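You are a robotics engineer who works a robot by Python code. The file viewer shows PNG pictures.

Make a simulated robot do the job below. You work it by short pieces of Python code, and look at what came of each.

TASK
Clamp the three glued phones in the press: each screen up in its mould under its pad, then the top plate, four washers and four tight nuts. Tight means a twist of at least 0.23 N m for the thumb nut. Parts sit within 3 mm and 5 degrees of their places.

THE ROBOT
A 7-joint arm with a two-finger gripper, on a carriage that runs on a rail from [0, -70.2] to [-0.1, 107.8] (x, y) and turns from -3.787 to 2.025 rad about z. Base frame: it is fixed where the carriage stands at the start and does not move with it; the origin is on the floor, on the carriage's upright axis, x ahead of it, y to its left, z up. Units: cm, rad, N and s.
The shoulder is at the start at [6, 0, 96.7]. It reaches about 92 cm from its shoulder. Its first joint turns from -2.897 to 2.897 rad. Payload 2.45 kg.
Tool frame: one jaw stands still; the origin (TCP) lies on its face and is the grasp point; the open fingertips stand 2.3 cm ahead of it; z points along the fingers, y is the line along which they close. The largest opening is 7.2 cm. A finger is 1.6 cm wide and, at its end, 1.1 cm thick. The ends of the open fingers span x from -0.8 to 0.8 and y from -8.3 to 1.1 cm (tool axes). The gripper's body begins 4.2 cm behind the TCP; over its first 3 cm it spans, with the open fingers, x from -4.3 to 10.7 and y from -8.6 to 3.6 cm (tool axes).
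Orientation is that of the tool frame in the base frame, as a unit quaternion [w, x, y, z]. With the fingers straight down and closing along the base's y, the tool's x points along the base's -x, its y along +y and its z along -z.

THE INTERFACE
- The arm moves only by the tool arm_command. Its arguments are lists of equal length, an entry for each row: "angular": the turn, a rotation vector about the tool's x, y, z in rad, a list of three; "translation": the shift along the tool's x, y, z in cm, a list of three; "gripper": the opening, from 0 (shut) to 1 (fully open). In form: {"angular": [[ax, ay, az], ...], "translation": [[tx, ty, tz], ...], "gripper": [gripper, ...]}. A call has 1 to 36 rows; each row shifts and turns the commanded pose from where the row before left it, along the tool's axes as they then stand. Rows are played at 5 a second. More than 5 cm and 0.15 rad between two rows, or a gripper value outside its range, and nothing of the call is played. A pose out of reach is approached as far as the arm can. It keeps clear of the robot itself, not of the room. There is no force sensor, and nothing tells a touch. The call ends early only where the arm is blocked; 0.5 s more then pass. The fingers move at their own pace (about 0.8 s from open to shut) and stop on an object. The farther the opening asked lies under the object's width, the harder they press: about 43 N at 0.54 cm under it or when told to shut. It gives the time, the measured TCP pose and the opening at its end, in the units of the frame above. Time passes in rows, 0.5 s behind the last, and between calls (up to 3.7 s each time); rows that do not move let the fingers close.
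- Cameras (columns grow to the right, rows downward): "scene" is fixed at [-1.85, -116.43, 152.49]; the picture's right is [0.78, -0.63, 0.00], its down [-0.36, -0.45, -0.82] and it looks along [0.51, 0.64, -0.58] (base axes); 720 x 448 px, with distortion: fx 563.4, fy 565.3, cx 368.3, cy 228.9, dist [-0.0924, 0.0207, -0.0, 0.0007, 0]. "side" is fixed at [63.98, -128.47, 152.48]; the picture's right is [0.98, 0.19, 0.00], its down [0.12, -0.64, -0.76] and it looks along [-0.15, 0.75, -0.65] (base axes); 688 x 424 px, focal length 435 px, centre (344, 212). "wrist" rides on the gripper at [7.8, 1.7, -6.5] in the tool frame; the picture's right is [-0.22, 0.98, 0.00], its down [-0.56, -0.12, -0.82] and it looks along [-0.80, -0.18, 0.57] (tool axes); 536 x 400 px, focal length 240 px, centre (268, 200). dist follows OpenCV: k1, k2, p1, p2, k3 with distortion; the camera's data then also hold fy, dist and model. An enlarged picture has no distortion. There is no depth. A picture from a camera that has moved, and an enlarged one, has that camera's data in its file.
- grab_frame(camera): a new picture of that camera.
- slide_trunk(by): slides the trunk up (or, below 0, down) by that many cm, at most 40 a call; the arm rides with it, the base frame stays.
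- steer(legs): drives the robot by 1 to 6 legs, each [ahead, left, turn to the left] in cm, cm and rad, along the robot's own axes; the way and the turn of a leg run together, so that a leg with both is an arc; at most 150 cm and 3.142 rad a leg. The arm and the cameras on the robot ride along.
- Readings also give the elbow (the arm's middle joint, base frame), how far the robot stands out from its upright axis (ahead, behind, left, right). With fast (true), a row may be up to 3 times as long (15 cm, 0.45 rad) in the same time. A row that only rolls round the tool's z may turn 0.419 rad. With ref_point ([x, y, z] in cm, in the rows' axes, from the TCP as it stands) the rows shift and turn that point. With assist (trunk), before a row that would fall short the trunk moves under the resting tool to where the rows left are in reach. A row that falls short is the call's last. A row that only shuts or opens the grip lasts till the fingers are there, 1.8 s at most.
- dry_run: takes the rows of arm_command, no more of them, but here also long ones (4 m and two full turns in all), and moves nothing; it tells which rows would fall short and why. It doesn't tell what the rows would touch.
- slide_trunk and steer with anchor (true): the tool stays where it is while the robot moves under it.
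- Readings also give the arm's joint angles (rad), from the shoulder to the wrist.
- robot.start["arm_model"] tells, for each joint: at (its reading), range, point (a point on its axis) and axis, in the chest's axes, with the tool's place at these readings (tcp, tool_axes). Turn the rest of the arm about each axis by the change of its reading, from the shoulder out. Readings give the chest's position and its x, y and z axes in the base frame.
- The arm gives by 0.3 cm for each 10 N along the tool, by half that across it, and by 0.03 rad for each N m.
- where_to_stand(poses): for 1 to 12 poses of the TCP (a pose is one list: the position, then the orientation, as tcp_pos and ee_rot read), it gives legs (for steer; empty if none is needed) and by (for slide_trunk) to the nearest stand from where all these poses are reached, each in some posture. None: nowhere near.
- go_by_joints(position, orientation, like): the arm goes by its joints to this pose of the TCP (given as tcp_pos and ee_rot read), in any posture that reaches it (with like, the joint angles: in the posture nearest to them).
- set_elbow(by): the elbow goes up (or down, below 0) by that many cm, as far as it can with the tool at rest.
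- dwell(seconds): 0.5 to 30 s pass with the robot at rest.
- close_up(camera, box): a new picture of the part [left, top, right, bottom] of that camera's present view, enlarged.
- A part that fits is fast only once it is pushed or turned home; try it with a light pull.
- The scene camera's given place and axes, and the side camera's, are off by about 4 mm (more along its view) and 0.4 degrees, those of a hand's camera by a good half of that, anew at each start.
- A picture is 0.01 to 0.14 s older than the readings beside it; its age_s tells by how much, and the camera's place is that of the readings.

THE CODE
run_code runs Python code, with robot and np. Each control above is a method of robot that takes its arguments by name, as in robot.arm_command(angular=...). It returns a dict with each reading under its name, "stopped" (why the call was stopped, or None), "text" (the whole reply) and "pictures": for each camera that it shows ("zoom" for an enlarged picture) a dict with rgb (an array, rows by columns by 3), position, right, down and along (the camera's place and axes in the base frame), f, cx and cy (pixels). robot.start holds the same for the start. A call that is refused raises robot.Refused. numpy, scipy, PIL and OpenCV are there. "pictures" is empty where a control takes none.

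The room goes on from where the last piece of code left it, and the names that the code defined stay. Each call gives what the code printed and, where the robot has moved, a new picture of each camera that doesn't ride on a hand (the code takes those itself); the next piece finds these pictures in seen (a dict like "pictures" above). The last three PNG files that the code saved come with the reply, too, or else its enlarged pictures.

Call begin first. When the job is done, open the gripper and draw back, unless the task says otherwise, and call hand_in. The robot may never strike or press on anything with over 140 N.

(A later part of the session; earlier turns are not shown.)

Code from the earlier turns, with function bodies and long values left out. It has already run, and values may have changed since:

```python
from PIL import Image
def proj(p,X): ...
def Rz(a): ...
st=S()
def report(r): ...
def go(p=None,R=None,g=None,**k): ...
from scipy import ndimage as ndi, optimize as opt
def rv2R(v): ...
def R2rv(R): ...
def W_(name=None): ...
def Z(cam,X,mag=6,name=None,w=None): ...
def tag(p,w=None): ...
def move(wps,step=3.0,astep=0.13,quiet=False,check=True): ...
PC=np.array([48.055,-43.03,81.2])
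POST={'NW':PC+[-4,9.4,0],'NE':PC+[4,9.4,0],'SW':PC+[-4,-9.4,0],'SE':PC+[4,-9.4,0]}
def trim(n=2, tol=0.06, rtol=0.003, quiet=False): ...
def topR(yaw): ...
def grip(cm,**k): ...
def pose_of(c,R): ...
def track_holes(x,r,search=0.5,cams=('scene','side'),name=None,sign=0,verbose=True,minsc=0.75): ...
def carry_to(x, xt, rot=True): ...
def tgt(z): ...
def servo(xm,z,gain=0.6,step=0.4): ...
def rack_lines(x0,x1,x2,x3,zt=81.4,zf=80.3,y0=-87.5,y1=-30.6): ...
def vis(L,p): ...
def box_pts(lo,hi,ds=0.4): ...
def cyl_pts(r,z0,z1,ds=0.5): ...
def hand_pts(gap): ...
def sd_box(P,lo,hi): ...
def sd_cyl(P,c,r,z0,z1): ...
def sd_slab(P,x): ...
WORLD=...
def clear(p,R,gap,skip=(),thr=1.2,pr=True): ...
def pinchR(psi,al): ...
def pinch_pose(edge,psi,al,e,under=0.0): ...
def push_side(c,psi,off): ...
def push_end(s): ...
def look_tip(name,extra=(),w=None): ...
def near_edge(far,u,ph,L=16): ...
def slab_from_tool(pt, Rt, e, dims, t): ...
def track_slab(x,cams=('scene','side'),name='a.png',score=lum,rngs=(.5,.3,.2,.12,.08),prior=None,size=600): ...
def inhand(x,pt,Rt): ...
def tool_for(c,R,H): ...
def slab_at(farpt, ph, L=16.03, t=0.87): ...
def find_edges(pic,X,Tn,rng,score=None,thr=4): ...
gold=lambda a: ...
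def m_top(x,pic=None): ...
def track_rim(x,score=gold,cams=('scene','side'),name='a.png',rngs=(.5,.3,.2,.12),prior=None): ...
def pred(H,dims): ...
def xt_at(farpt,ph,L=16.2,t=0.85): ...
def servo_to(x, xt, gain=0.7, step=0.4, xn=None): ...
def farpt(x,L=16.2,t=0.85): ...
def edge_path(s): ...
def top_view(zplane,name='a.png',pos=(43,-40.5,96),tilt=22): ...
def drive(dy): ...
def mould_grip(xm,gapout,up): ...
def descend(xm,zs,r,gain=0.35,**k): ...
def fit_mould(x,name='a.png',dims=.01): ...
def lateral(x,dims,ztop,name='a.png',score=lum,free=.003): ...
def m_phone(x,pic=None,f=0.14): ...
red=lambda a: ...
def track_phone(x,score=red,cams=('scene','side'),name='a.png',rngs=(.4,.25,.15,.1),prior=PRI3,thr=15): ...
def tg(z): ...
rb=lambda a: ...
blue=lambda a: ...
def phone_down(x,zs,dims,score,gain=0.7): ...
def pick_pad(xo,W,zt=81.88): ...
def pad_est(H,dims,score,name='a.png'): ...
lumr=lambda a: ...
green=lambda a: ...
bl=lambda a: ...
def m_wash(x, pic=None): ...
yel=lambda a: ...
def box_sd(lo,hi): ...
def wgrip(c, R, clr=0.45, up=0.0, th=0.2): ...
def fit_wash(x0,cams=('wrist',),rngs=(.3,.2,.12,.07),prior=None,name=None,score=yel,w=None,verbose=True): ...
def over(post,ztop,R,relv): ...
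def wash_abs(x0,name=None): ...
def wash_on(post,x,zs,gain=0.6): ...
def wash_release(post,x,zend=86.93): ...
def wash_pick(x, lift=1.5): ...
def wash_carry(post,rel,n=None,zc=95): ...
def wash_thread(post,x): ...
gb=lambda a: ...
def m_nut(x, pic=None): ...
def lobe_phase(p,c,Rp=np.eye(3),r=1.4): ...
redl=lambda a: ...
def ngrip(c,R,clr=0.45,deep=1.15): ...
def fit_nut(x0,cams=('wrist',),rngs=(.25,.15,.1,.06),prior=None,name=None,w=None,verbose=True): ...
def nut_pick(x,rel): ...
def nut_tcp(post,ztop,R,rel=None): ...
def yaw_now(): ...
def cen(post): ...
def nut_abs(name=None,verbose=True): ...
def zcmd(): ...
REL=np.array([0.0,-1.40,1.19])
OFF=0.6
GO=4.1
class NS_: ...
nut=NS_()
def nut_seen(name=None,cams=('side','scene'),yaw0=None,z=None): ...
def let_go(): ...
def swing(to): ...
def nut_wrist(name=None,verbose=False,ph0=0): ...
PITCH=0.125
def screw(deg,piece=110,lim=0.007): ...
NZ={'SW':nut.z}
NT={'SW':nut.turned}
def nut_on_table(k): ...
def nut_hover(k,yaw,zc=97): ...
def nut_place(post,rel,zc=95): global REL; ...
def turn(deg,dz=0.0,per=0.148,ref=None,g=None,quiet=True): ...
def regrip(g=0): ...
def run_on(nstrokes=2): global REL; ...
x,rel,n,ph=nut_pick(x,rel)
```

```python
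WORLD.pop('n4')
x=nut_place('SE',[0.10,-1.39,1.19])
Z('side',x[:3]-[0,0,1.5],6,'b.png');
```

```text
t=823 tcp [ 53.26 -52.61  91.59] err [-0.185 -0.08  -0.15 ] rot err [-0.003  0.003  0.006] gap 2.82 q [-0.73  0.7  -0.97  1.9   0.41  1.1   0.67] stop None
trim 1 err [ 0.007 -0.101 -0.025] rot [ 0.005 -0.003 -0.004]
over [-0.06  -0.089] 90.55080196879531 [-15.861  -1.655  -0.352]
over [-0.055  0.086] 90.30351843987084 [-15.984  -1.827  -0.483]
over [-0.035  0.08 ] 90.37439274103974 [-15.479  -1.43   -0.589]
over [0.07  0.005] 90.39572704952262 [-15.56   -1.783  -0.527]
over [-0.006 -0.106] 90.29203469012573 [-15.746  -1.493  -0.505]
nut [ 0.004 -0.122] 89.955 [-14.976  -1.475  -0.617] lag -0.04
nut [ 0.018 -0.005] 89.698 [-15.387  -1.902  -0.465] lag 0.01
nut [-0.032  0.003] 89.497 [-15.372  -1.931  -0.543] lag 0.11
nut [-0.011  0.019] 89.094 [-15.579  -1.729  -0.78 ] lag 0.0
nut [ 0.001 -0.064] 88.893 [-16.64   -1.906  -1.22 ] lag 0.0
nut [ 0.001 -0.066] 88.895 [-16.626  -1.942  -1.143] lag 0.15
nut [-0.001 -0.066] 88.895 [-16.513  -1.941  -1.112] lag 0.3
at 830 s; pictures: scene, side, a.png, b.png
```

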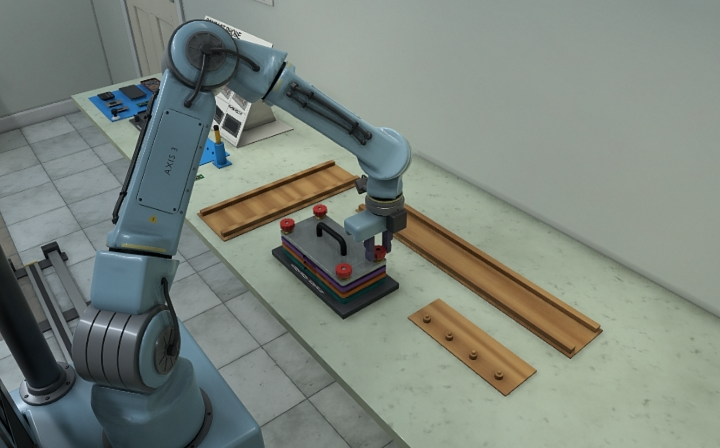

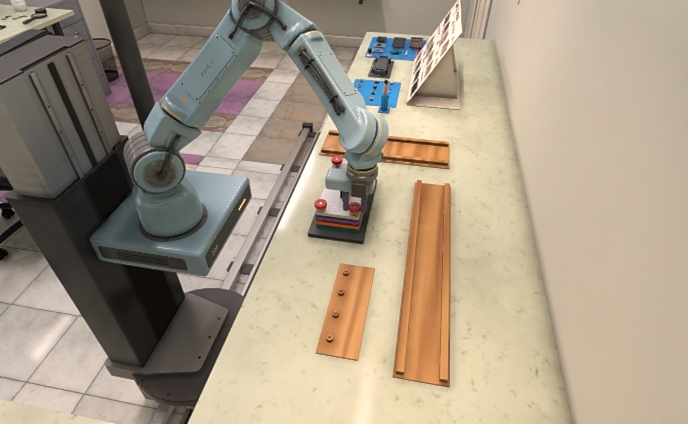

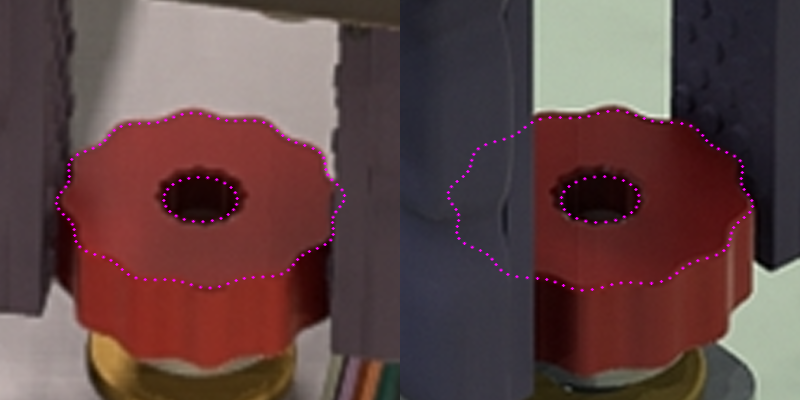

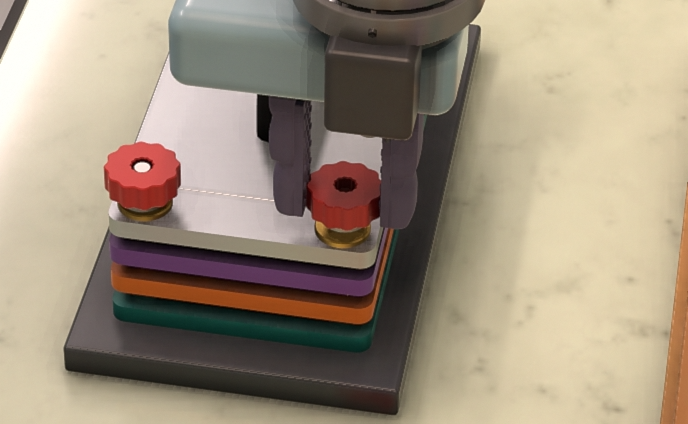

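```python
run_on()
print(NZ,NT)
Z('side',[48,-52.4,87],6,'b.png');look_tip('c.png');
```

```text
yaw -150 turned 60 c [ 0.094 -0.086 88.96 ] rot [-0.002 -0.005 -0.005] gap 2.82 j7 1.42
  yaw -210 turned 120 c [ 0.059 -0.155 88.91 ] rot [-0.003 -0.004 -0.001] gap 2.82 j7 2.21
[ 52.059 -52.506  88.842  12.727  -0.45    0.069] 88.85322256932524
regrip yaw 118.4 ph -1.6 -> 0.6 rel [ 0.017 -1.423  1.217] gap 2.84 cmd centre [ 0.028 -0.132  0.012]
  yaw 8 turned 230 c [ 0.081  0.003 88.802] rot [ 0.002 -0.003 -0.005] gap 2.84 j7 -0.59
  yaw -102 turned 340 c [ 0.025 -0.119 88.777] rot [-0.001 -0.003 -0.009] gap 2.84 j7 0.83
  yaw -212 turned 450 c [ 0.034 -0.087 88.76 ] rot [-0.004 -0.003 -0.008] gap 2.84 j7 2.24
[ 52.062 -52.505  88.718  12.471  -0.379   0.029] 88.72771890075487
regrip yaw 118.1 ph -1.9 -> 0.2 rel [ 0.066 -1.39   1.205] gap 2.84 cmd centre [ 0.016 -0.11  -0.068]
  yaw 8 turned 560 c [ 0.019 -0.032 88.734] rot [ 0.001 -0.002 -0.002] gap 2.84 j7 -0.61
  yaw -102 turned 670 c [-0.001 -0.058 88.728] rot [-0.003  0.    -0.   ] gap 2.84 j7 0.81
  yaw -212 turned 780 c [-0.06   0.004 88.713] rot [ 0.003 -0.001 -0.004] gap 2.84 j7 2.23
[ 52.065 -52.504  88.598  13.044  -0.289   0.085] 88.60322310325361
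{'SW': np.float64(88.60546165591956), 'NE': np.float64(88.56330550171091), 'NW': np.float64(88.53755882555072), 'SE': np.float64(88.59806331909607)} {'SW': 780, 'NE': 780, 'NW': 780, 'SE': 780}
at 884 s; pictures: scene, side, a.png, b.png, c.png
```

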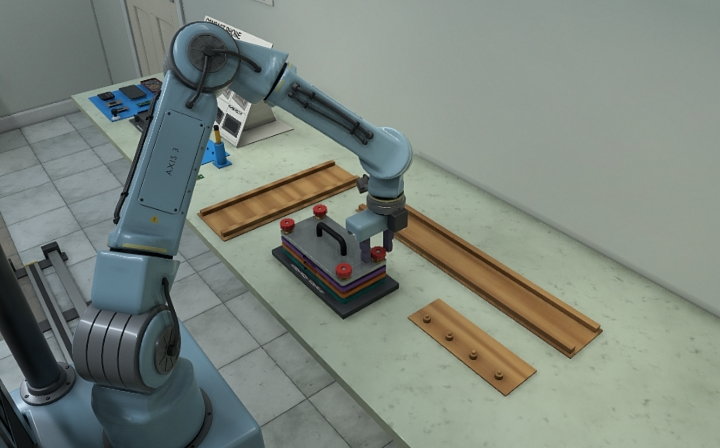

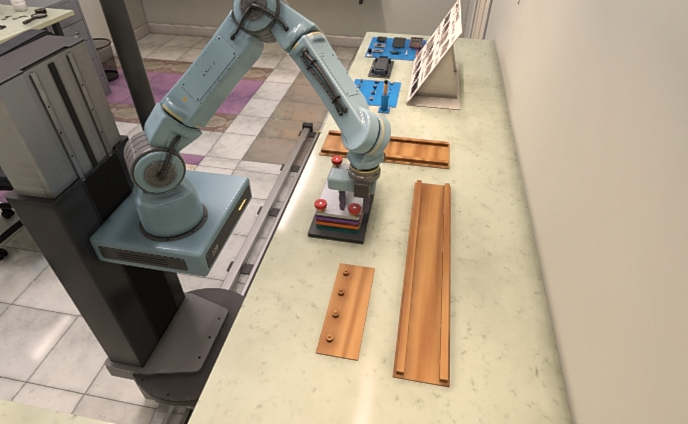

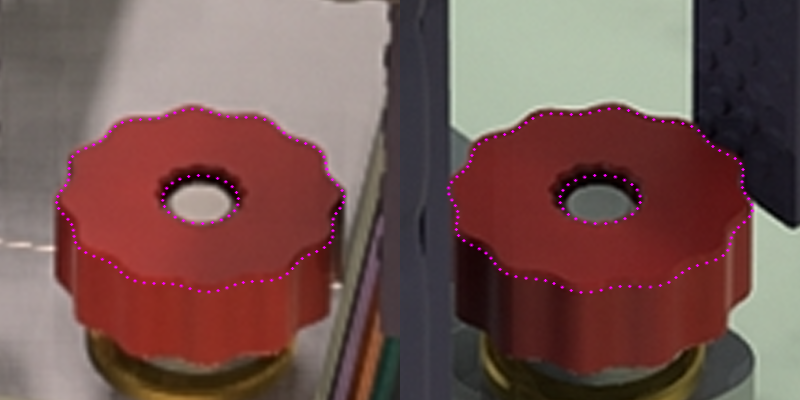

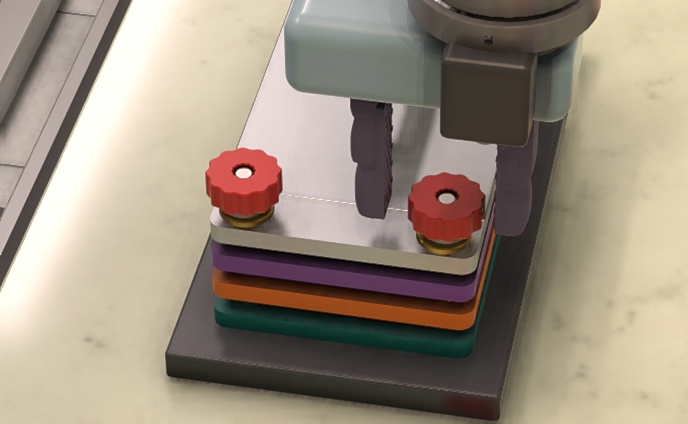

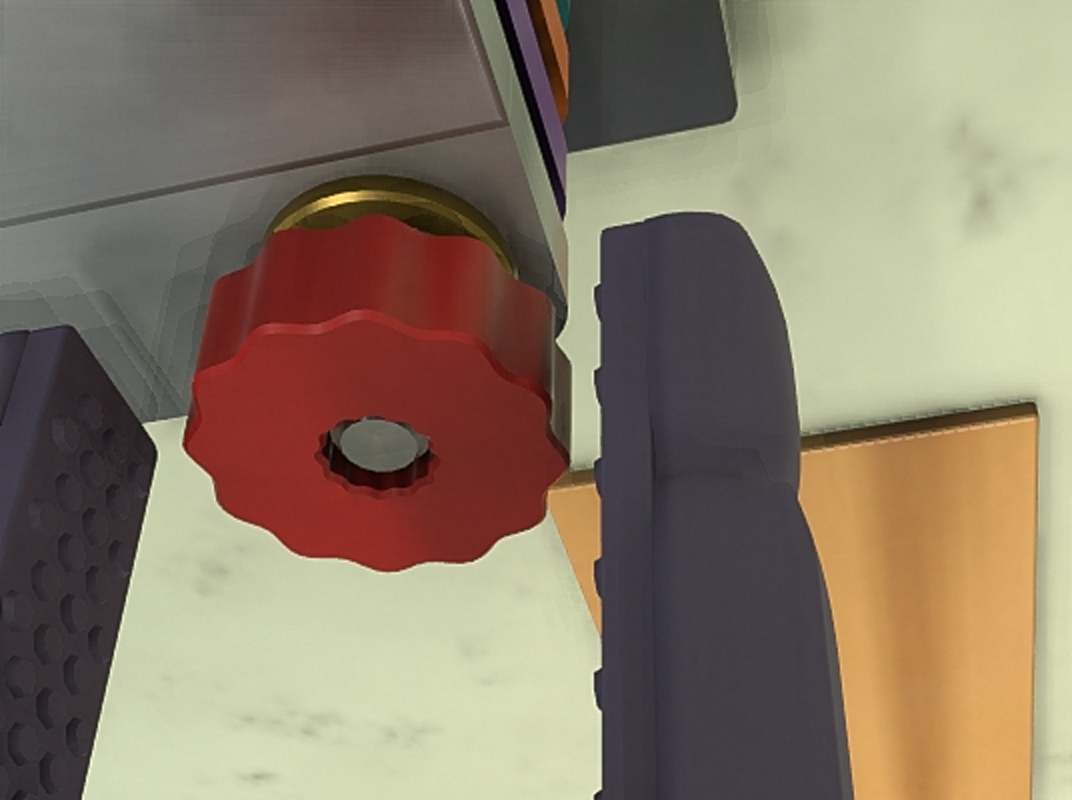

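```python
def scene_depth(w):
    H,Wd=w['rgb'].shape[:2]; u,v=np.meshgrid(np.arange(Wd),np.arange(H))
    o=w['position']; D=w['along']+((u-w['cx'])/w['f'])[...,None]*w['right']+((v-w['cy'])/w['f'])[...,None]*w['down']
    def box(lo,hi,o=o,D=D):
        with np.errstate(all='ignore'): t1=(np.array(lo)-o)/D; t2=(np.array(hi)-o)/D
        tn=np.minimum(t1,t2).max(-1); tf=np.maximum(t1,t2).min(-1); return np.where((tn<tf)&(tn>0),tn,np.inf)
    good=[box([PC[0]-5.3,PC[1]-10.7,81],[PC[0]+5.3,PC[1]+10.7,86.6]),box([41.3,-55.6,80],[54.8,-30.5,81.2]),box([32.5,-130,77],[92,110,80]),box([50.6,-85,80],[58.6,-62.4,80.3]),box([-400,-400,-1],[400,400,0]),box([65.6,-89,80],[74.5,-30,80.8])]
    t=np.min(good,0); t[~np.isfinite(t)]=200
    bad=[box([PC[0]-1,PC[1]-5,86],[PC[0]+1,PC[1]+5,90.6]),box([-60,-90,0],[28,-20,140])]+[box([P[0]-1.8,P[1]-1.8,86],[P[0]+1.8,P[1]+1.8,89]) for P in POST.values()]
    ot=w['Rt'].T@(o-w['pt']); Dt=D@w['Rt']
    bad+=[box([-1.6,-7.0,-4.5],[1.6,2.4,3.6],ot,Dt),box([-2.6,-8.8,-9],[2.6,3.2,-3.7],ot,Dt)]
    m=np.min(bad,0)>t; m[:6]=m[-6:]=False; m[:,:6]=m[:,-6:]=False
    m&=ndi.maximum_filter(t,5)/ndi.minimum_filter(t,5)<4
    return o+D*t[...,None],ndi.binary_erosion(m,iterations=3)
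def rel_motion(wa,wb,name=None):
    # motion of the tool from picture a to picture b, in the tool's axes: shift (cm), turn (rad)
    X,m=scene_depth(wa)
    def hp(w):
        g=np.log(w['rgb'].astype(np.float32).mean(-1)+20); return ndi.gaussian_filter(g,1.0)-ndi.gaussian_filter(g,5)
    A,B=hp(wa),hp(wb); gy,gx=np.gradient(A); G=np.hypot(gx,gy); m&=G>np.percentile(G[m],70)
    Xt=(X[m]-wa['pt'])@wa['Rt']; a=A[m]; Bs=ndi.spline_filter(B,3); gm=G[m]
    def res(x):
        Y=(Xt-x[:3])@rv2R(x[3:]); uv=proj(wa,Y@wa['Rt'].T+wa['pt'])
        return (ndi.map_coordinates(Bs,[uv[:,1],uv[:,0]],order=3,prefilter=False,mode='nearest')-a)/np.sqrt(gm**2+0.004**2)
    x=np.zeros(6)
    for fs in(1.0,0.3): sol=opt.least_squares(res,x,loss='cauchy',f_scale=fs,x_scale=[.1,.1,.1,.01,.01,.01],diff_step=None); x=sol.x
    if name:
        I=wa['rgb'].copy(); I[m]=(I[m]*0.5+[0,127,0]).astype(np.uint8); Image.fromarray(I).save(name)
    return x,float(np.median(np.abs(sol.fun)))
def twist_release(name=None):
    # open the fingers with the arm at rest; the wrist's spring-back tells the twist it held
    robot.dwell(seconds=0.5); wa=W_(); qa=np.array(st.last['joint angles']); ra=st.last
    grip(GO,quiet=True); st.last=robot.dwell(seconds=0.5); wb=W_()
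    x,e=rel_motion(wa,wb,name); Mz=x[5]/0.03; Fx=x[0]/0.015; T=Mz+Fx*0.014
    print('  spring-back',np.round(x[:3],3),np.round(x[3:],4),'fit',round(e,2),'| Mz %.2f Fx %.1f twist %.2f N m'%(Mz,Fx,T),'dj7',round(st.last['joint angles'][6]-qa[6],4))
    return T
swing(118); regrip(2.72); screw(30)
T=twist_release('a.png')
```

```text
regrip yaw 118.0 ph 0.4 -> 1.2 rel [-0.049 -1.467  1.32 ] gap 2.87 cmd centre [ 0.029 -0.138 -0.118]
  yaw 88 turned 810 c [-0.083 -0.041 88.662] rot [ 0.004 -0.003 -0.002] gap 2.87 j7 -1.74
  spring-back [0.019 0.034 0.004] [-0.001  0.     0.   ] fit 0.13 | Mz 0.01 Fx 1.2 twist 0.03 N m dj7 0.002
at 894 s; pictures: scene, side, a.png
```

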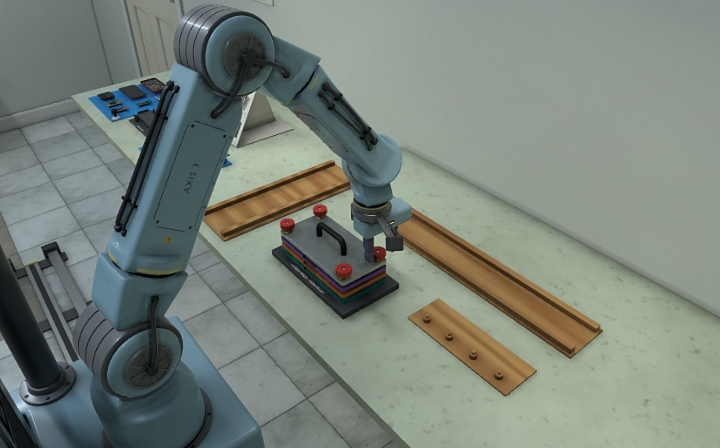

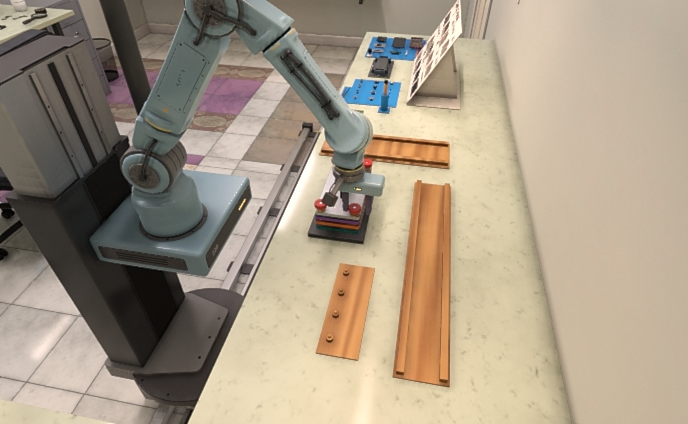

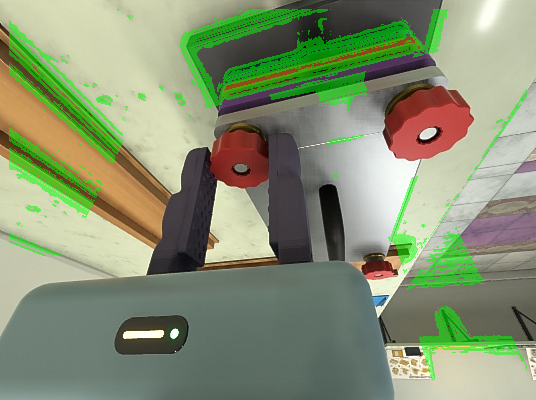

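```python
def nut_ph():
    w=W_(); c=w['pt']+w['Rt']@REL; p=tag(Z('wrist',c,4,w=w),w); ya=np.degrees(np.arctan2(w['Rt'][1,1],w['Rt'][0,1]))
    l=np.degrees(np.angle(lobe_phase(p,c)))/12
    x,rel,n,ph=fit_nut(np.array(list(c)+[l,0,0]),prior=[1,1,.1,10,.5,.5,.003,.01,.02,.01],w=w,verbose=False)
    return ph,rel,R2rv(w['Rt']@st.R.T)
def creep(until=-212,piece=20,phlim=3.0,elim=0.011):
    ph0,rel,e=nut_ph(); es=[e[2]]; print('  start ph %.1f e %.4f'%(ph0,e[2]))
    while st.yaw-piece>=until:
        turn(piece,dz=PITCH*piece/360); nut.z-=PITCH*piece/360; nut.turned+=piece
        ph,rel,e=nut_ph(); de=e[2]-np.median(es); print('  yaw %.0f turned %.0f ph %.1f e %.4f gap %.2f'%(st.yaw,nut.turned,ph,e[2],st.last['finger_gap']),rel)
        if abs((ph-ph0+15)%30-15)>phlim or de>elim: return True
        es.append(e[2])
    return False
grip(3.2,quiet=True); grip(2.72,quiet=True)
hit=creep(); print(hit)
T=twist_release(); look_tip('b.png');
```

```text
start ph 0.9 e -0.0019
  yaw 68 turned 830 ph 0.6 e -0.0032 gap 2.87 [ 0.041 -1.403  1.218]
  yaw 48 turned 850 ph 0.7 e -0.0035 gap 2.87 [ 0.041 -1.4    1.221]
  yaw 28 turned 870 ph 0.7 e -0.0039 gap 2.87 [ 0.049 -1.394  1.217]
  yaw 8 turned 890 ph 0.6 e -0.0043 gap 2.87 [ 0.042 -1.395  1.226]
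  yaw -12 turned 910 ph 0.7 e -0.0029 gap 2.87 [ 0.039 -1.396  1.234]
  yaw -32 turned 930 ph 0.8 e -0.0010 gap 2.87 [ 0.067 -1.392  1.209]
  yaw -52 turned 950 ph 0.9 e -0.0003 gap 2.87 [ 0.066 -1.389  1.209]
  yaw -72 turned 970 ph 0.8 e -0.0041 gap 2.87 [ 0.057 -1.392  1.216]
  yaw -92 turned 990 ph 0.9 e -0.0012 gap 2.87 [ 0.041 -1.404  1.247]
  yaw -112 turned 1010 ph 0.9 e -0.0072 gap 2.87 [ 0.047 -1.397  1.239]
  yaw -132 turned 1030 ph 0.9 e -0.0069 gap 2.87 [ 0.051 -1.392  1.242]
  yaw -152 turned 1050 ph 1.4 e -0.0083 gap 2.87 [-0.135 -1.462  1.378]
  yaw -172 turned 1070 ph 1.4 e -0.0067 gap 2.87 [-0.147 -1.469  1.403]
  yaw -192 turned 1090 ph 1.3 e -0.0091 gap 2.87 [-0.156 -1.474  1.419]
  yaw -212 turned 1110 ph 1.2 e -0.0037 gap 2.87 [ 0.044 -1.396  1.277]
False
  spring-back [ 0.029  0.038 -0.185] [-0.001 -0.    -0.   ] fit 0.19 | Mz -0.01 Fx 1.9 twist 0.01 N m dj7 0.0
at 912 s; pictures: scene, side, b.png
```

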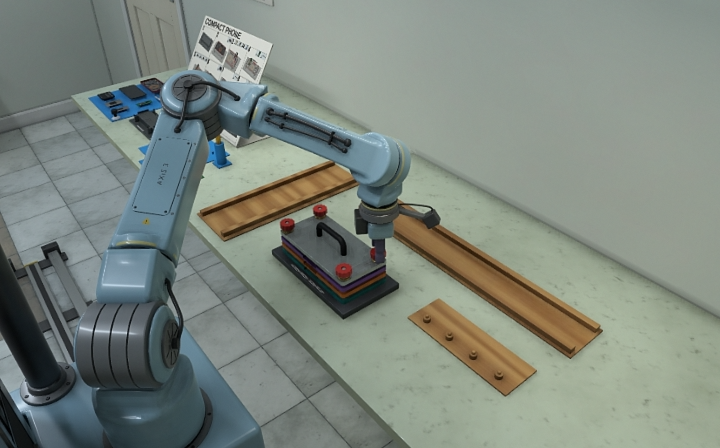

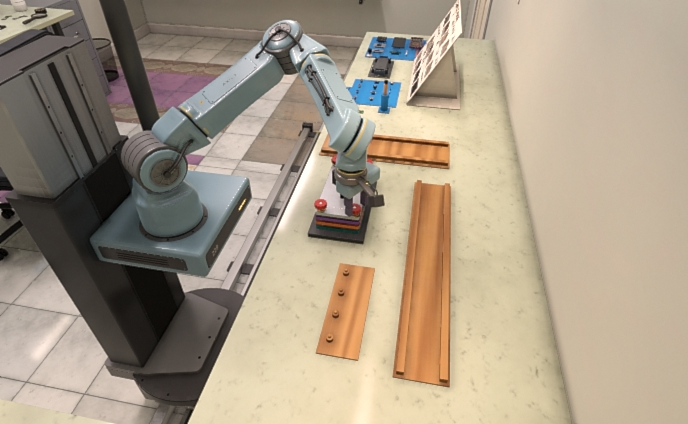

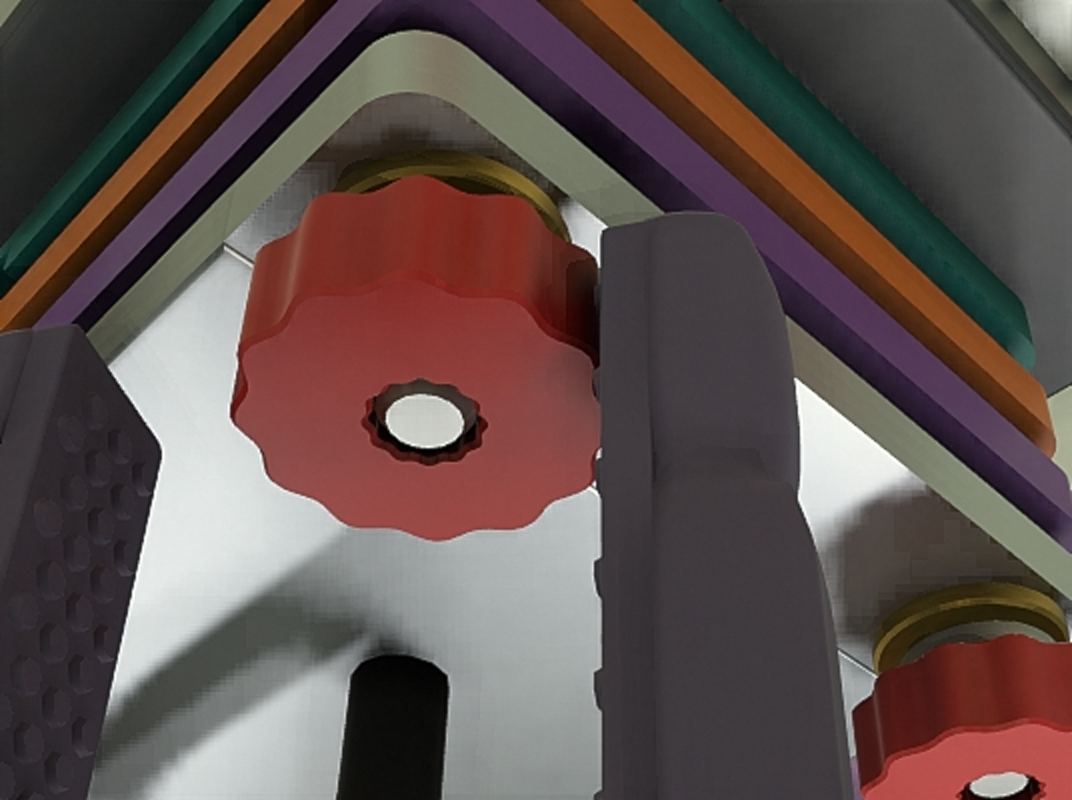

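```python
def _turn(deg,dz=0.0,per=0.148,ref=None,g=None,quiet=True):
    ref=np.array([REL[0],REL[1],0.]) if ref is None else np.array(ref,float); g=st.g if g is None else g
    a=np.radians(deg); n=max(1,int(np.ceil(abs(a)/per-1e-9))); assert n<=36
    q=np.diff(np.round(np.linspace(0,dz,n+1),2)); dz=q.sum()
    r=robot.arm_command(angular=[[0,0,a/n]]*n,translation=[[0,0,round(float(t),2)] for t in q],gripper=[float(g)]*n,ref_point=ref.tolist())
    c=st.p+st.R@ref+st.R[:,2]*dz; st.R=st.R@Rz(deg); st.p=c-st.R@ref; st.g=g; st.last=r; st.yaw-=deg
    if r['stopped'] or 'out of reach' in r['text'] or 'blocked' in r['text']:
        print('STOPPED',r['text']); report(r); raise RuntimeError('stopped')
    if not quiet: report(r)
    return r
def back_off():
    go(nut_tcp(nut.post,nut.z,st.R,REL-[0,OFF,0]),step=0.3,quiet=True); trim(1,quiet=True)
back_off(); swing(-90); x=nut_seen('a.png'); print(x[:6],nut.z); nut.z=x[2]
swing(118); regrip(2.72); hit=creep(); print(hit)
T=twist_release(); look_tip('b.png');
```

```text
[ 52.06  -52.501  88.492  13.215  -0.399   0.094] 88.48347998576276
regrip yaw 118.0 ph 1.1 -> 1.3 rel [ 0.059 -1.437  1.153] gap 2.93 cmd centre [-0.031  0.011 -0.029]
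  start ph 1.2 e -0.0051
  yaw 98 turned 1130 ph 1.2 e -0.0038 gap 2.93 [ 0.09  -1.417  1.119]
  yaw 78 turned 1150 ph 1.3 e -0.0064 gap 2.93 [ 0.086 -1.416  1.131]
  yaw 58 turned 1170 ph 1.1 e -0.0037 gap 2.93 [ 0.077 -1.428  1.145]
  yaw 38 turned 1190 ph 1.3 e -0.0054 gap 2.93 [ 0.061 -1.436  1.163]
  yaw 18 turned 1210 ph 1.3 e -0.0082 gap 2.93 [ 0.07  -1.427  1.147]
  yaw -2 turned 1230 ph 1.7 e -0.0059 gap 2.93 [ 0.04  -1.435  1.161]
  yaw -22 turned 1250 ph 2.3 e -0.0055 gap 2.93 [ 0.05  -1.426  1.148]
  yaw -42 turned 1270 ph 2.5 e -0.0009 gap 2.93 [ 0.058 -1.423  1.131]
  yaw -62 turned 1290 ph 2.8 e -0.0030 gap 2.93 [ 0.061 -1.417  1.127]
  yaw -82 turned 1310 ph 3.1 e -0.0009 gap 2.93 [ 0.044 -1.427  1.145]
  yaw -102 turned 1330 ph 3.6 e -0.0085 gap 2.93 [ 0.04  -1.427  1.153]
  yaw -122 turned 1350 ph 3.7 e -0.0066 gap 2.93 [ 0.033 -1.427  1.158]
  yaw -142 turned 1370 ph 4.1 e -0.0098 gap 2.93 [ 0.028 -1.431  1.162]
  yaw -162 turned 1390 ph 4.7 e -0.0047 gap 2.93 [-0.161 -1.493  1.29 ]
True
  spring-back [-0.02   0.028 -0.004] [-0.002 -0.001  0.004] fit 0.17 | Mz 0.14 Fx -1.4 twist 0.13 N m dj7 0.005
at 940 s; pictures: scene, side, a.png, b.png
```

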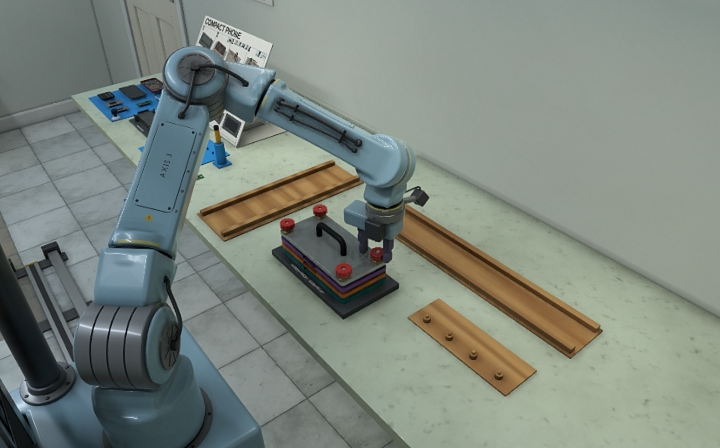

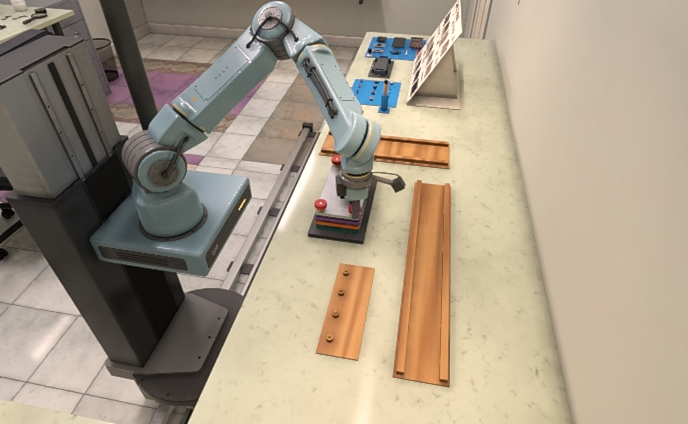

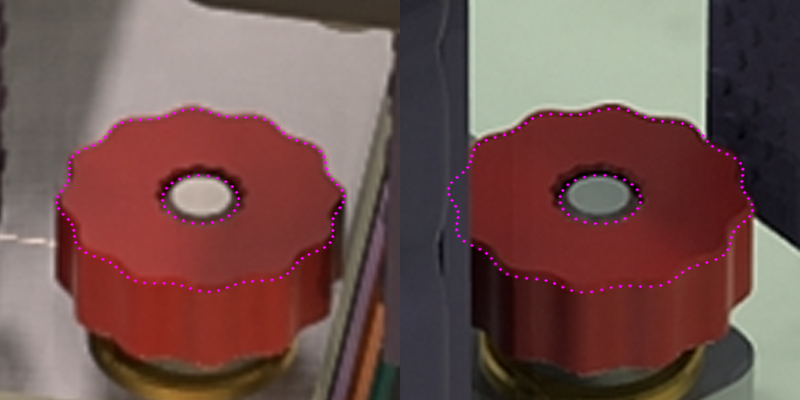

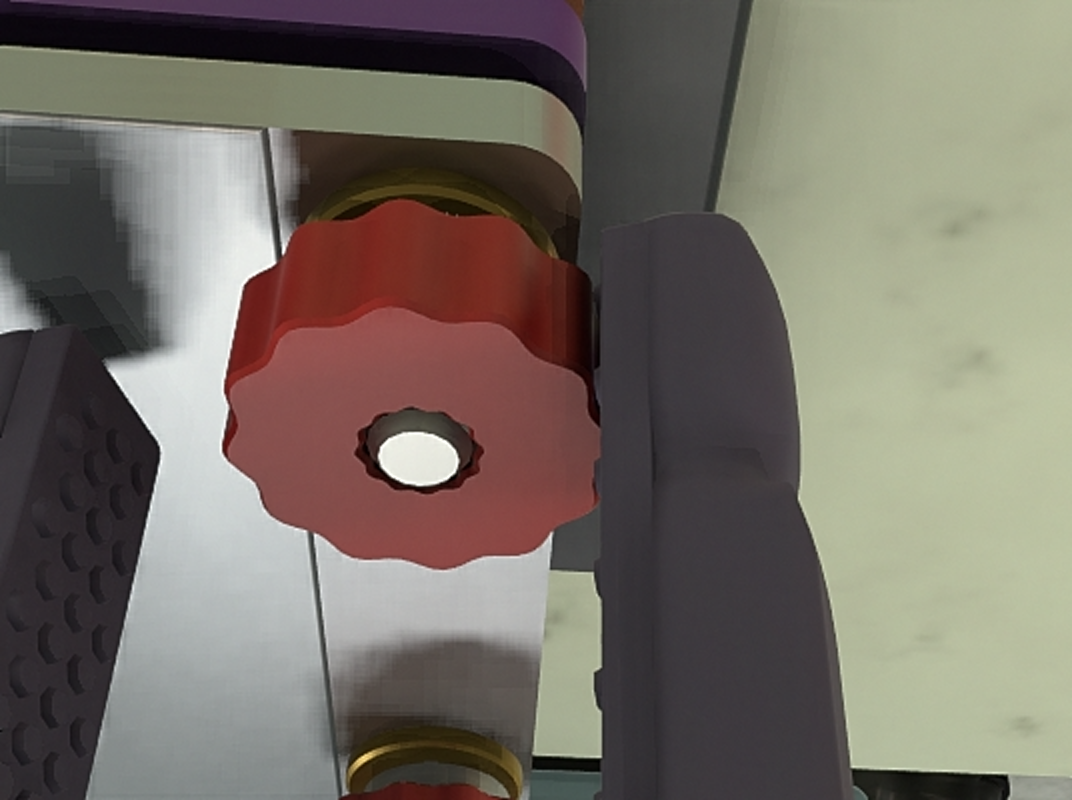

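```python
def leave_nut(name='a.png'):
    back_off(); swing(-90); x=nut_seen(name); print(nut.post,'stands at',x[:6],'expected',round(nut.z,3)); nut.z=x[2]; NZ[nut.post]=nut.z; NT[nut.post]=nut.turned; return x
def goto_nut(post):
    nut.post=post; nut.z=NZ[post]; nut.turned=NT[post]; R=topR(-90); p=nut_tcp(post,nut.z,R,REL-[0,OFF,0]); zc=94.8
    move([([st.p[0],st.p[1],zc],None,None,1.5),([p[0],p[1],zc],R,GO/7.2,2.5),(p+[0,0,2.0],None,None,1.5)],quiet=True); st.yaw=-90.; trim(quiet=True)
    x,rel,n,ph=nut_wrist(); print('above',post,rel); assert abs(rel[0])<0.3 and abs(rel[1]+2.0)<0.3
    go(p,step=0.7,quiet=True); x=nut_seen(); print(post,'stands at',x[:6]); nut.z=x[2]; nut.lobe=x[3]
def aligned(yaw,lobe):
    return yaw+((lobe+15-yaw+15)%30-15)
def snug(post):
    goto_nut(post); y0=aligned(115,nut.lobe)
    for k in range(3):
        swing(y0); regrip(2.72); hit=creep(until=y0-330.1,piece=55 if k==0 else 22)
        if hit: break
        grip(GO,quiet=True); back_off()
    T=twist_release(); leave_nut(); return T
leave_nut()
snug('NW')
Z('side',[48,-43,86],4,'b.png');
```

```text
SE stands at [ 52.051 -52.516  88.408   6.286  -0.389  -0.006] expected 88.395
above NW [-0.096 -2.08   3.11 ]
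NW stands at [ 44.042 -33.632  88.53   14.843   0.252   0.145]
regrip yaw 119.8 ph -0.4 -> 0.2 rel [-0.025 -1.481  1.247] gap 2.88 cmd centre [-0.117 -0.014 -0.033]
  start ph -0.1 e 0.0024
  yaw 65 turned 835 ph -0.2 e 0.0021 gap 2.88 [ 0.056 -1.422  1.169]
  yaw 10 turned 890 ph -0.4 e -0.0011 gap 2.88 [ 0.053 -1.426  1.168]
  yaw -45 turned 945 ph -0.5 e -0.0020 gap 2.88 [ 0.097 -1.41   1.113]
  yaw -100 turned 1000 ph -0.2 e 0.0038 gap 2.88 [ 0.075 -1.407  1.136]
  yaw -155 turned 1055 ph 0.4 e -0.0015 gap 2.88 [ 0.078 -1.396  1.125]
  yaw -210 turned 1110 ph 0.4 e -0.0041 gap 2.88 [ 0.056 -1.412  1.155]
regrip yaw 119.8 ph 0.0 -> 0.2 rel [-0.032 -1.449  1.243] gap 2.92 cmd centre [-0.071  0.019 -0.04 ]
  start ph 0.2 e -0.0000
  yaw 98 turned 1132 ph 0.1 e -0.0007 gap 2.92 [ 0.043 -1.413  1.166]
  yaw 76 turned 1154 ph 0.1 e 0.0004 gap 2.92 [ 0.037 -1.417  1.173]
  yaw 54 turned 1176 ph 0.3 e 0.0024 gap 2.92 [ 0.031 -1.417  1.181]
  yaw 32 turned 1198 ph 0.3 e -0.0020 gap 2.92 [ 0.023 -1.422  1.182]
  yaw 10 turned 1220 ph 0.5 e -0.0035 gap 2.92 [ 0.03  -1.415  1.173]
  yaw -12 turned 1242 ph 1.0 e -0.0001 gap 2.92 [ 0.022 -1.416  1.16 ]
  yaw -34 turned 1264 ph 1.0 e 0.0012 gap 2.92 [ 0.046 -1.408  1.138]
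  yaw -56 turned 1286 ph 1.4 e -0.0038 gap 2.92 [ 0.04  -1.403  1.142]
  yaw -78 turned 1308 ph 1.7 e -0.0045 gap 2.92 [ 0.026 -1.414  1.163]
  yaw -100 turned 1330 ph 1.8 e 0.0007 gap 2.92 [ 0.031 -1.409  1.168]
  yaw -122 turned 1352 ph 2.5 e -0.0017 gap 2.92 [ 0.031 -1.423  1.187]
  yaw -144 turned 1374 ph 3.7 e -0.0010 gap 2.92 [ 0.084 -1.396  1.115]
  spring-back [-0.027  0.019  0.103] [-0.     0.001 -0.   ] fit 0.29 | Mz -0.01 Fx -1.8 twist -0.04 N m dj7 -0.002
NW stands at [ 44.064 -33.641  88.341  -5.306  -0.135   0.025] expected 88.323
at 1019 s; pictures: scene, side, a.png, b.png
```

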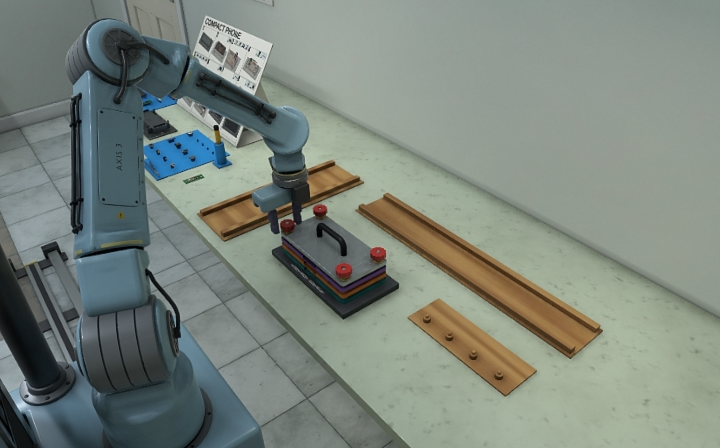

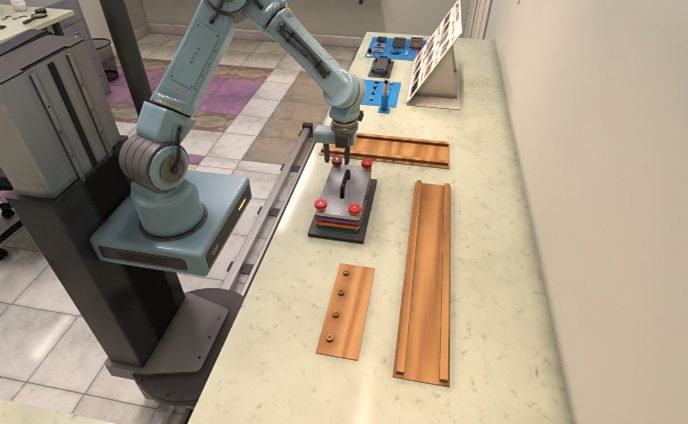

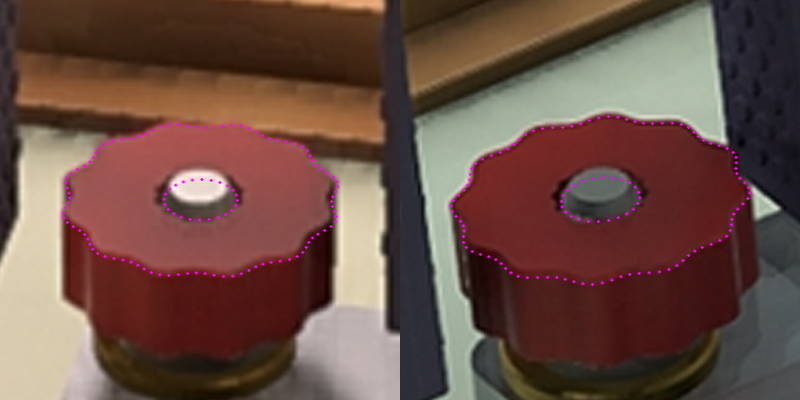

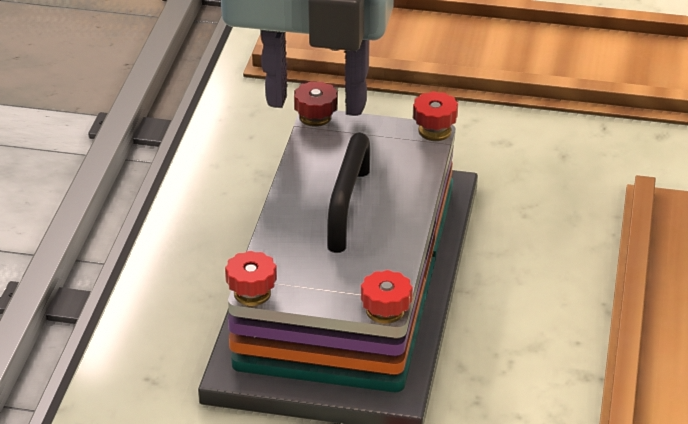

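```python
def twist_release(name=None):
    robot.dwell(seconds=0.5); wa=W_(); qa=np.array(st.last['joint angles'])
    grip(GO,quiet=True); st.last=robot.dwell(seconds=0.5); wb=W_(); PAIRS.append((nut.post,nut.turned,wa,wb))
    x,e=rel_motion(wa,wb,name); Mz=x[5]/0.03; Fx=x[0]/0.015; T=Mz+Fx*0.014
    print('  spring-back',np.round(x[:3],3),'mrad',np.round(x[3:]*1000,1),'fit',round(e,2),'| Mz %.2f Fx %.1f twist %.2f N m'%(Mz,Fx,T),'dq',np.round((np.array(st.last['joint angles'])-qa)*1000))
    return T
PAIRS=[]
snug('SW')
Z('side',[48,-52,86],6,'b.png');
```

```text
above SW [ 0.063 -1.968  3.11 ]
SW stands at [ 44.059 -52.498  88.618 -13.544  -0.176  -0.247]
regrip yaw 119.6 ph -1.9 -> 0.7 rel [-0.162 -1.469  1.178] gap 2.9 cmd centre [-0.009  0.009  0.019]
  start ph 0.8 e 0.0067
  yaw 65 turned 835 ph 0.2 e 0.0031 gap 2.90 [-0.035 -1.403  1.092]
  yaw 10 turned 890 ph 0.3 e 0.0022 gap 2.90 [-0.065 -1.424  1.139]
  yaw -45 turned 945 ph 0.2 e 0.0025 gap 2.90 [-0.038 -1.412  1.119]
  yaw -100 turned 1000 ph 0.3 e 0.0004 gap 2.90 [-0.049 -1.419  1.137]
  yaw -155 turned 1055 ph 0.3 e 0.0035 gap 2.90 [-0.012 -1.407  1.077]
regrip yaw 115.0 ph -6.5 -> 0.6 rel [ 0.178 -1.409  1.239] gap 2.9 cmd centre [ 0.086 -0.069 -0.029]
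  start ph 0.5 e -0.0049
  yaw 93 turned 1077 ph 0.2 e -0.0009 gap 2.90 [ 0.219 -1.389  1.193]
  yaw 71 turned 1099 ph 0.3 e -0.0016 gap 2.90 [ 0.218 -1.392  1.189]
  yaw 49 turned 1121 ph 0.4 e 0.0001 gap 2.90 [ 0.199 -1.398  1.217]
  yaw 27 turned 1143 ph 0.3 e 0.0017 gap 2.90 [ 0.182 -1.403  1.229]
  yaw 5 turned 1165 ph 0.4 e 0.0051 gap 2.90 [ 0.175 -1.402  1.224]
  yaw -17 turned 1187 ph 0.2 e 0.0061 gap 2.90 [ 0.166 -1.41   1.221]
  yaw -39 turned 1209 ph 0.1 e 0.0029 gap 2.90 [ 0.18  -1.401  1.197]
  yaw -61 turned 1231 ph 0.2 e 0.0003 gap 2.90 [ 0.17  -1.401  1.204]
  yaw -83 turned 1253 ph -0.0 e 0.0016 gap 2.90 [ 0.159 -1.409  1.211]
  yaw -105 turned 1275 ph 0.7 e 0.0056 gap 2.90 [ 0.15  -1.401  1.212]
  yaw -127 turned 1297 ph 0.9 e 0.0026 gap 2.90 [ 0.13  -1.404  1.221]
  yaw -149 turned 1319 ph 0.9 e 0.0075 gap 2.90 [ 0.163 -1.385  1.169]
  yaw -171 turned 1341 ph 1.3 e 0.0060 gap 2.90 [ 0.004 -1.454  1.27 ]
  yaw -193 turned 1363 ph 1.3 e 0.0054 gap 2.90 [ 0.002 -1.475  1.307]
regrip yaw 108.9 ph -12.6 -> -0.3 rel [ 0.072 -1.406  1.052] gap 2.87 cmd centre [-0.014 -0.033 -0.042]
  start ph -0.3 e -0.0034
  yaw 87 turned 1385 ph -0.1 e -0.0045 gap 2.87 [ 0.049 -1.416  1.073]
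  yaw 65 turned 1407 ph 2.5 e -0.0048 gap 2.87 [-0.007 -1.418  1.09 ]
  yaw 43 turned 1429 ph 3.5 e -0.0059 gap 2.87 [-0.023 -1.422  1.12 ]
  spring-back [-0.029  0.042 -0.037] mrad [ 4.1 -1.1  0.6] fit 0.11 | Mz 0.02 Fx -1.9 twist -0.01 N m dq [-5. -2. -4.  2. -4. -4.  8.]
SW stands at [ 44.071 -52.468  88.383   1.083  -0.157  -0.208] expected 88.393
at 1094 s; pictures: scene, side, a.png, b.png
```

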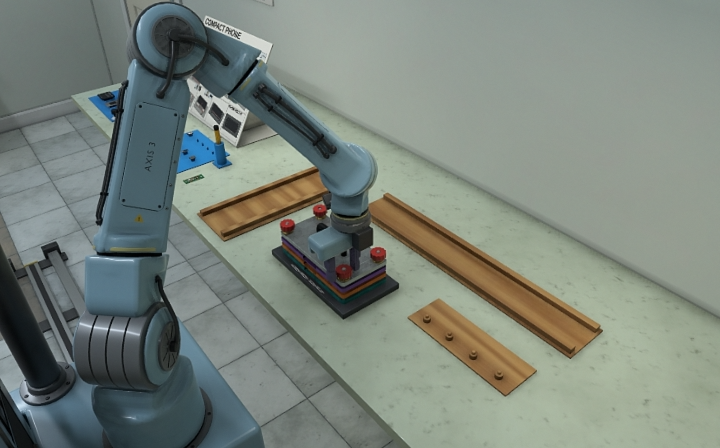

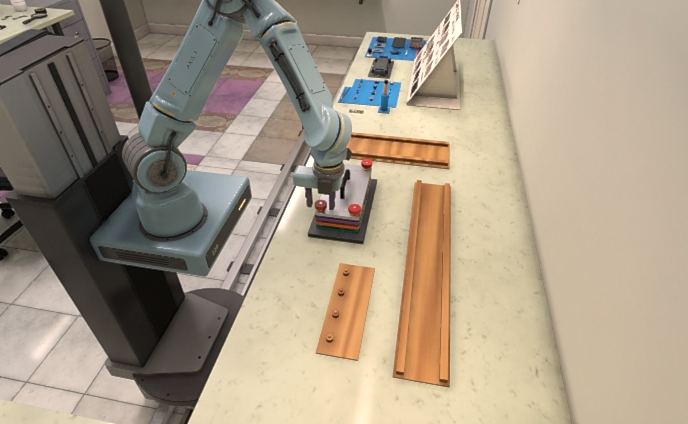

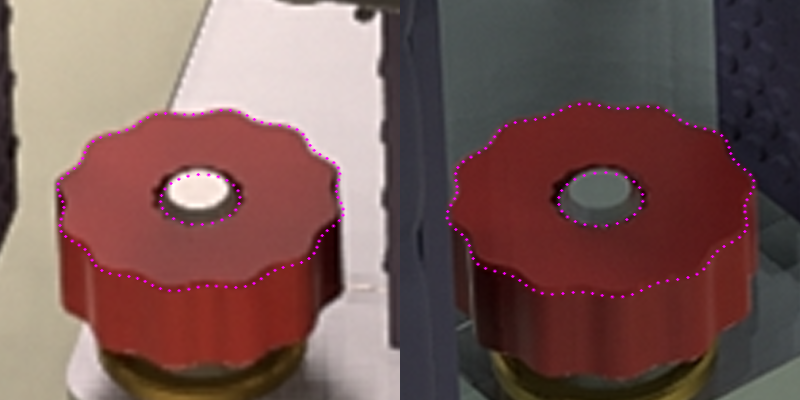

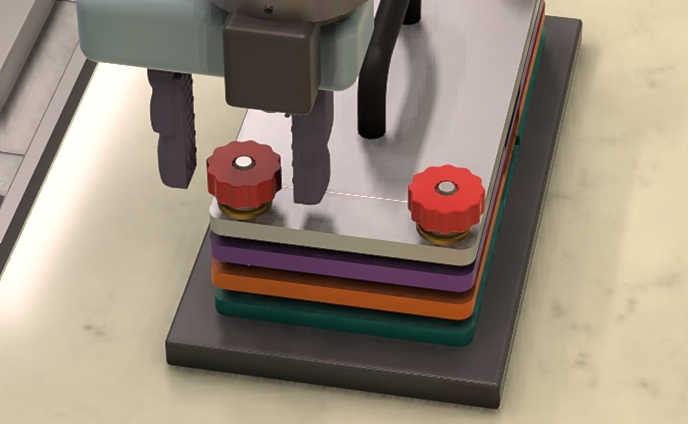

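```python
def snug(post):
    goto_nut(post); y0=aligned(115,nut.lobe)
    for k in range(3):
        swing(y0); regrip(2.72); y1=st.yaw; hit=creep(until=y1-330.1,piece=55 if k==0 else 22)
        if hit: break
        grip(GO,quiet=True); back_off(); y0=y1
    T=twist_release(); leave_nut(); return T
snug('NE')
Z('side',[48,-43,86],4,'b.png'); print(NZ,NT)
```

```text
above NE [-0.119 -2.053  3.077]
NE stands at [ 52.055 -33.662  88.559 -15.373   0.066   0.048]
regrip yaw 119.6 ph 0.2 -> 0.6 rel [-0.021 -1.438  1.21 ] gap 2.89 cmd centre [-0.075 -0.062  0.119]
  start ph 0.7 e -0.0005
  yaw 65 turned 835 ph 0.5 e 0.0032 gap 2.88 [ 0.028 -1.411  1.17 ]
  yaw 10 turned 890 ph 0.8 e 0.0010 gap 2.88 [ 0.    -1.419  1.2  ]
  yaw -45 turned 945 ph 0.7 e -0.0071 gap 2.88 [ 0.02  -1.414  1.176]
  yaw -100 turned 1000 ph 0.6 e -0.0039 gap 2.88 [ 0.03  -1.403  1.151]
  yaw -155 turned 1055 ph 1.0 e -0.0084 gap 2.88 [-0.189 -1.491  1.324]
  yaw -210 turned 1110 ph 0.8 e -0.0015 gap 2.88 [ 0.022 -1.412  1.185]
regrip yaw 119.6 ph 0.2 -> 0.2 rel [-0.004 -1.436  1.148] gap 2.92 cmd centre [-0.101 -0.09   0.041]
  start ph 0.3 e 0.0022
  yaw 98 turned 1132 ph 0.4 e -0.0009 gap 2.92 [ 0.024 -1.423  1.123]
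  yaw 76 turned 1154 ph 0.4 e -0.0012 gap 2.92 [ 0.017 -1.426  1.137]
  yaw 54 turned 1176 ph 0.5 e -0.0014 gap 2.92 [ 0.016 -1.426  1.141]
  yaw 32 turned 1198 ph 0.5 e 0.0069 gap 2.92 [ 0.03  -1.414  1.125]
  yaw 10 turned 1220 ph 0.6 e 0.0026 gap 2.92 [ 0.001 -1.425  1.151]
  yaw -12 turned 1242 ph 0.7 e -0.0018 gap 2.92 [-0.006 -1.435  1.155]
  yaw -34 turned 1264 ph 1.1 e -0.0005 gap 2.92 [ 0.019 -1.419  1.129]
  yaw -56 turned 1286 ph 1.2 e 0.0021 gap 2.92 [ 0.014 -1.419  1.127]
  yaw -78 turned 1308 ph 1.8 e 0.0006 gap 2.88 [ 0.028 -1.411  1.11 ]
  yaw -100 turned 1330 ph 1.8 e -0.0003 gap 2.92 [ 0.021 -1.417  1.114]
  yaw -122 turned 1352 ph 2.1 e -0.0060 gap 2.92 [ 0.009 -1.417  1.133]
  yaw -144 turned 1374 ph 2.5 e 0.0014 gap 2.92 [-0.015 -1.439  1.165]
  yaw -166 turned 1396 ph 2.8 e -0.0026 gap 2.92 [-0.179 -1.498  1.282]
  yaw -188 turned 1418 ph 2.3 e 0.0065 gap 2.92 [-0.135 -1.445  1.25 ]
  yaw -210 turned 1440 ph 3.9 e 0.0004 gap 2.92 [ 0.017 -1.425  1.155]
  spring-back [-0.004  0.023  0.005] mrad [-0.6 -0.2  0.3] fit 0.11 | Mz 0.01 Fx -0.3 twist 0.01 N m dq [ 0.  0.  0.  0. -2. -2.  0.]
NE stands at [ 52.046 -33.653  88.333 -12.291  -0.043   0.051] expected 88.33
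{'SW': np.float64(88.38342455731416), 'NE': np.float64(88.3326565799124), 'NW': np.float64(88.34116020436306), 'SE': np.float64(88.40823288528237)} {'SW': 1429, 'NE': 1440, 'NW': 1374, 'SE': 1390}
at 1152 s; pictures: scene, side, a.png, b.png
```

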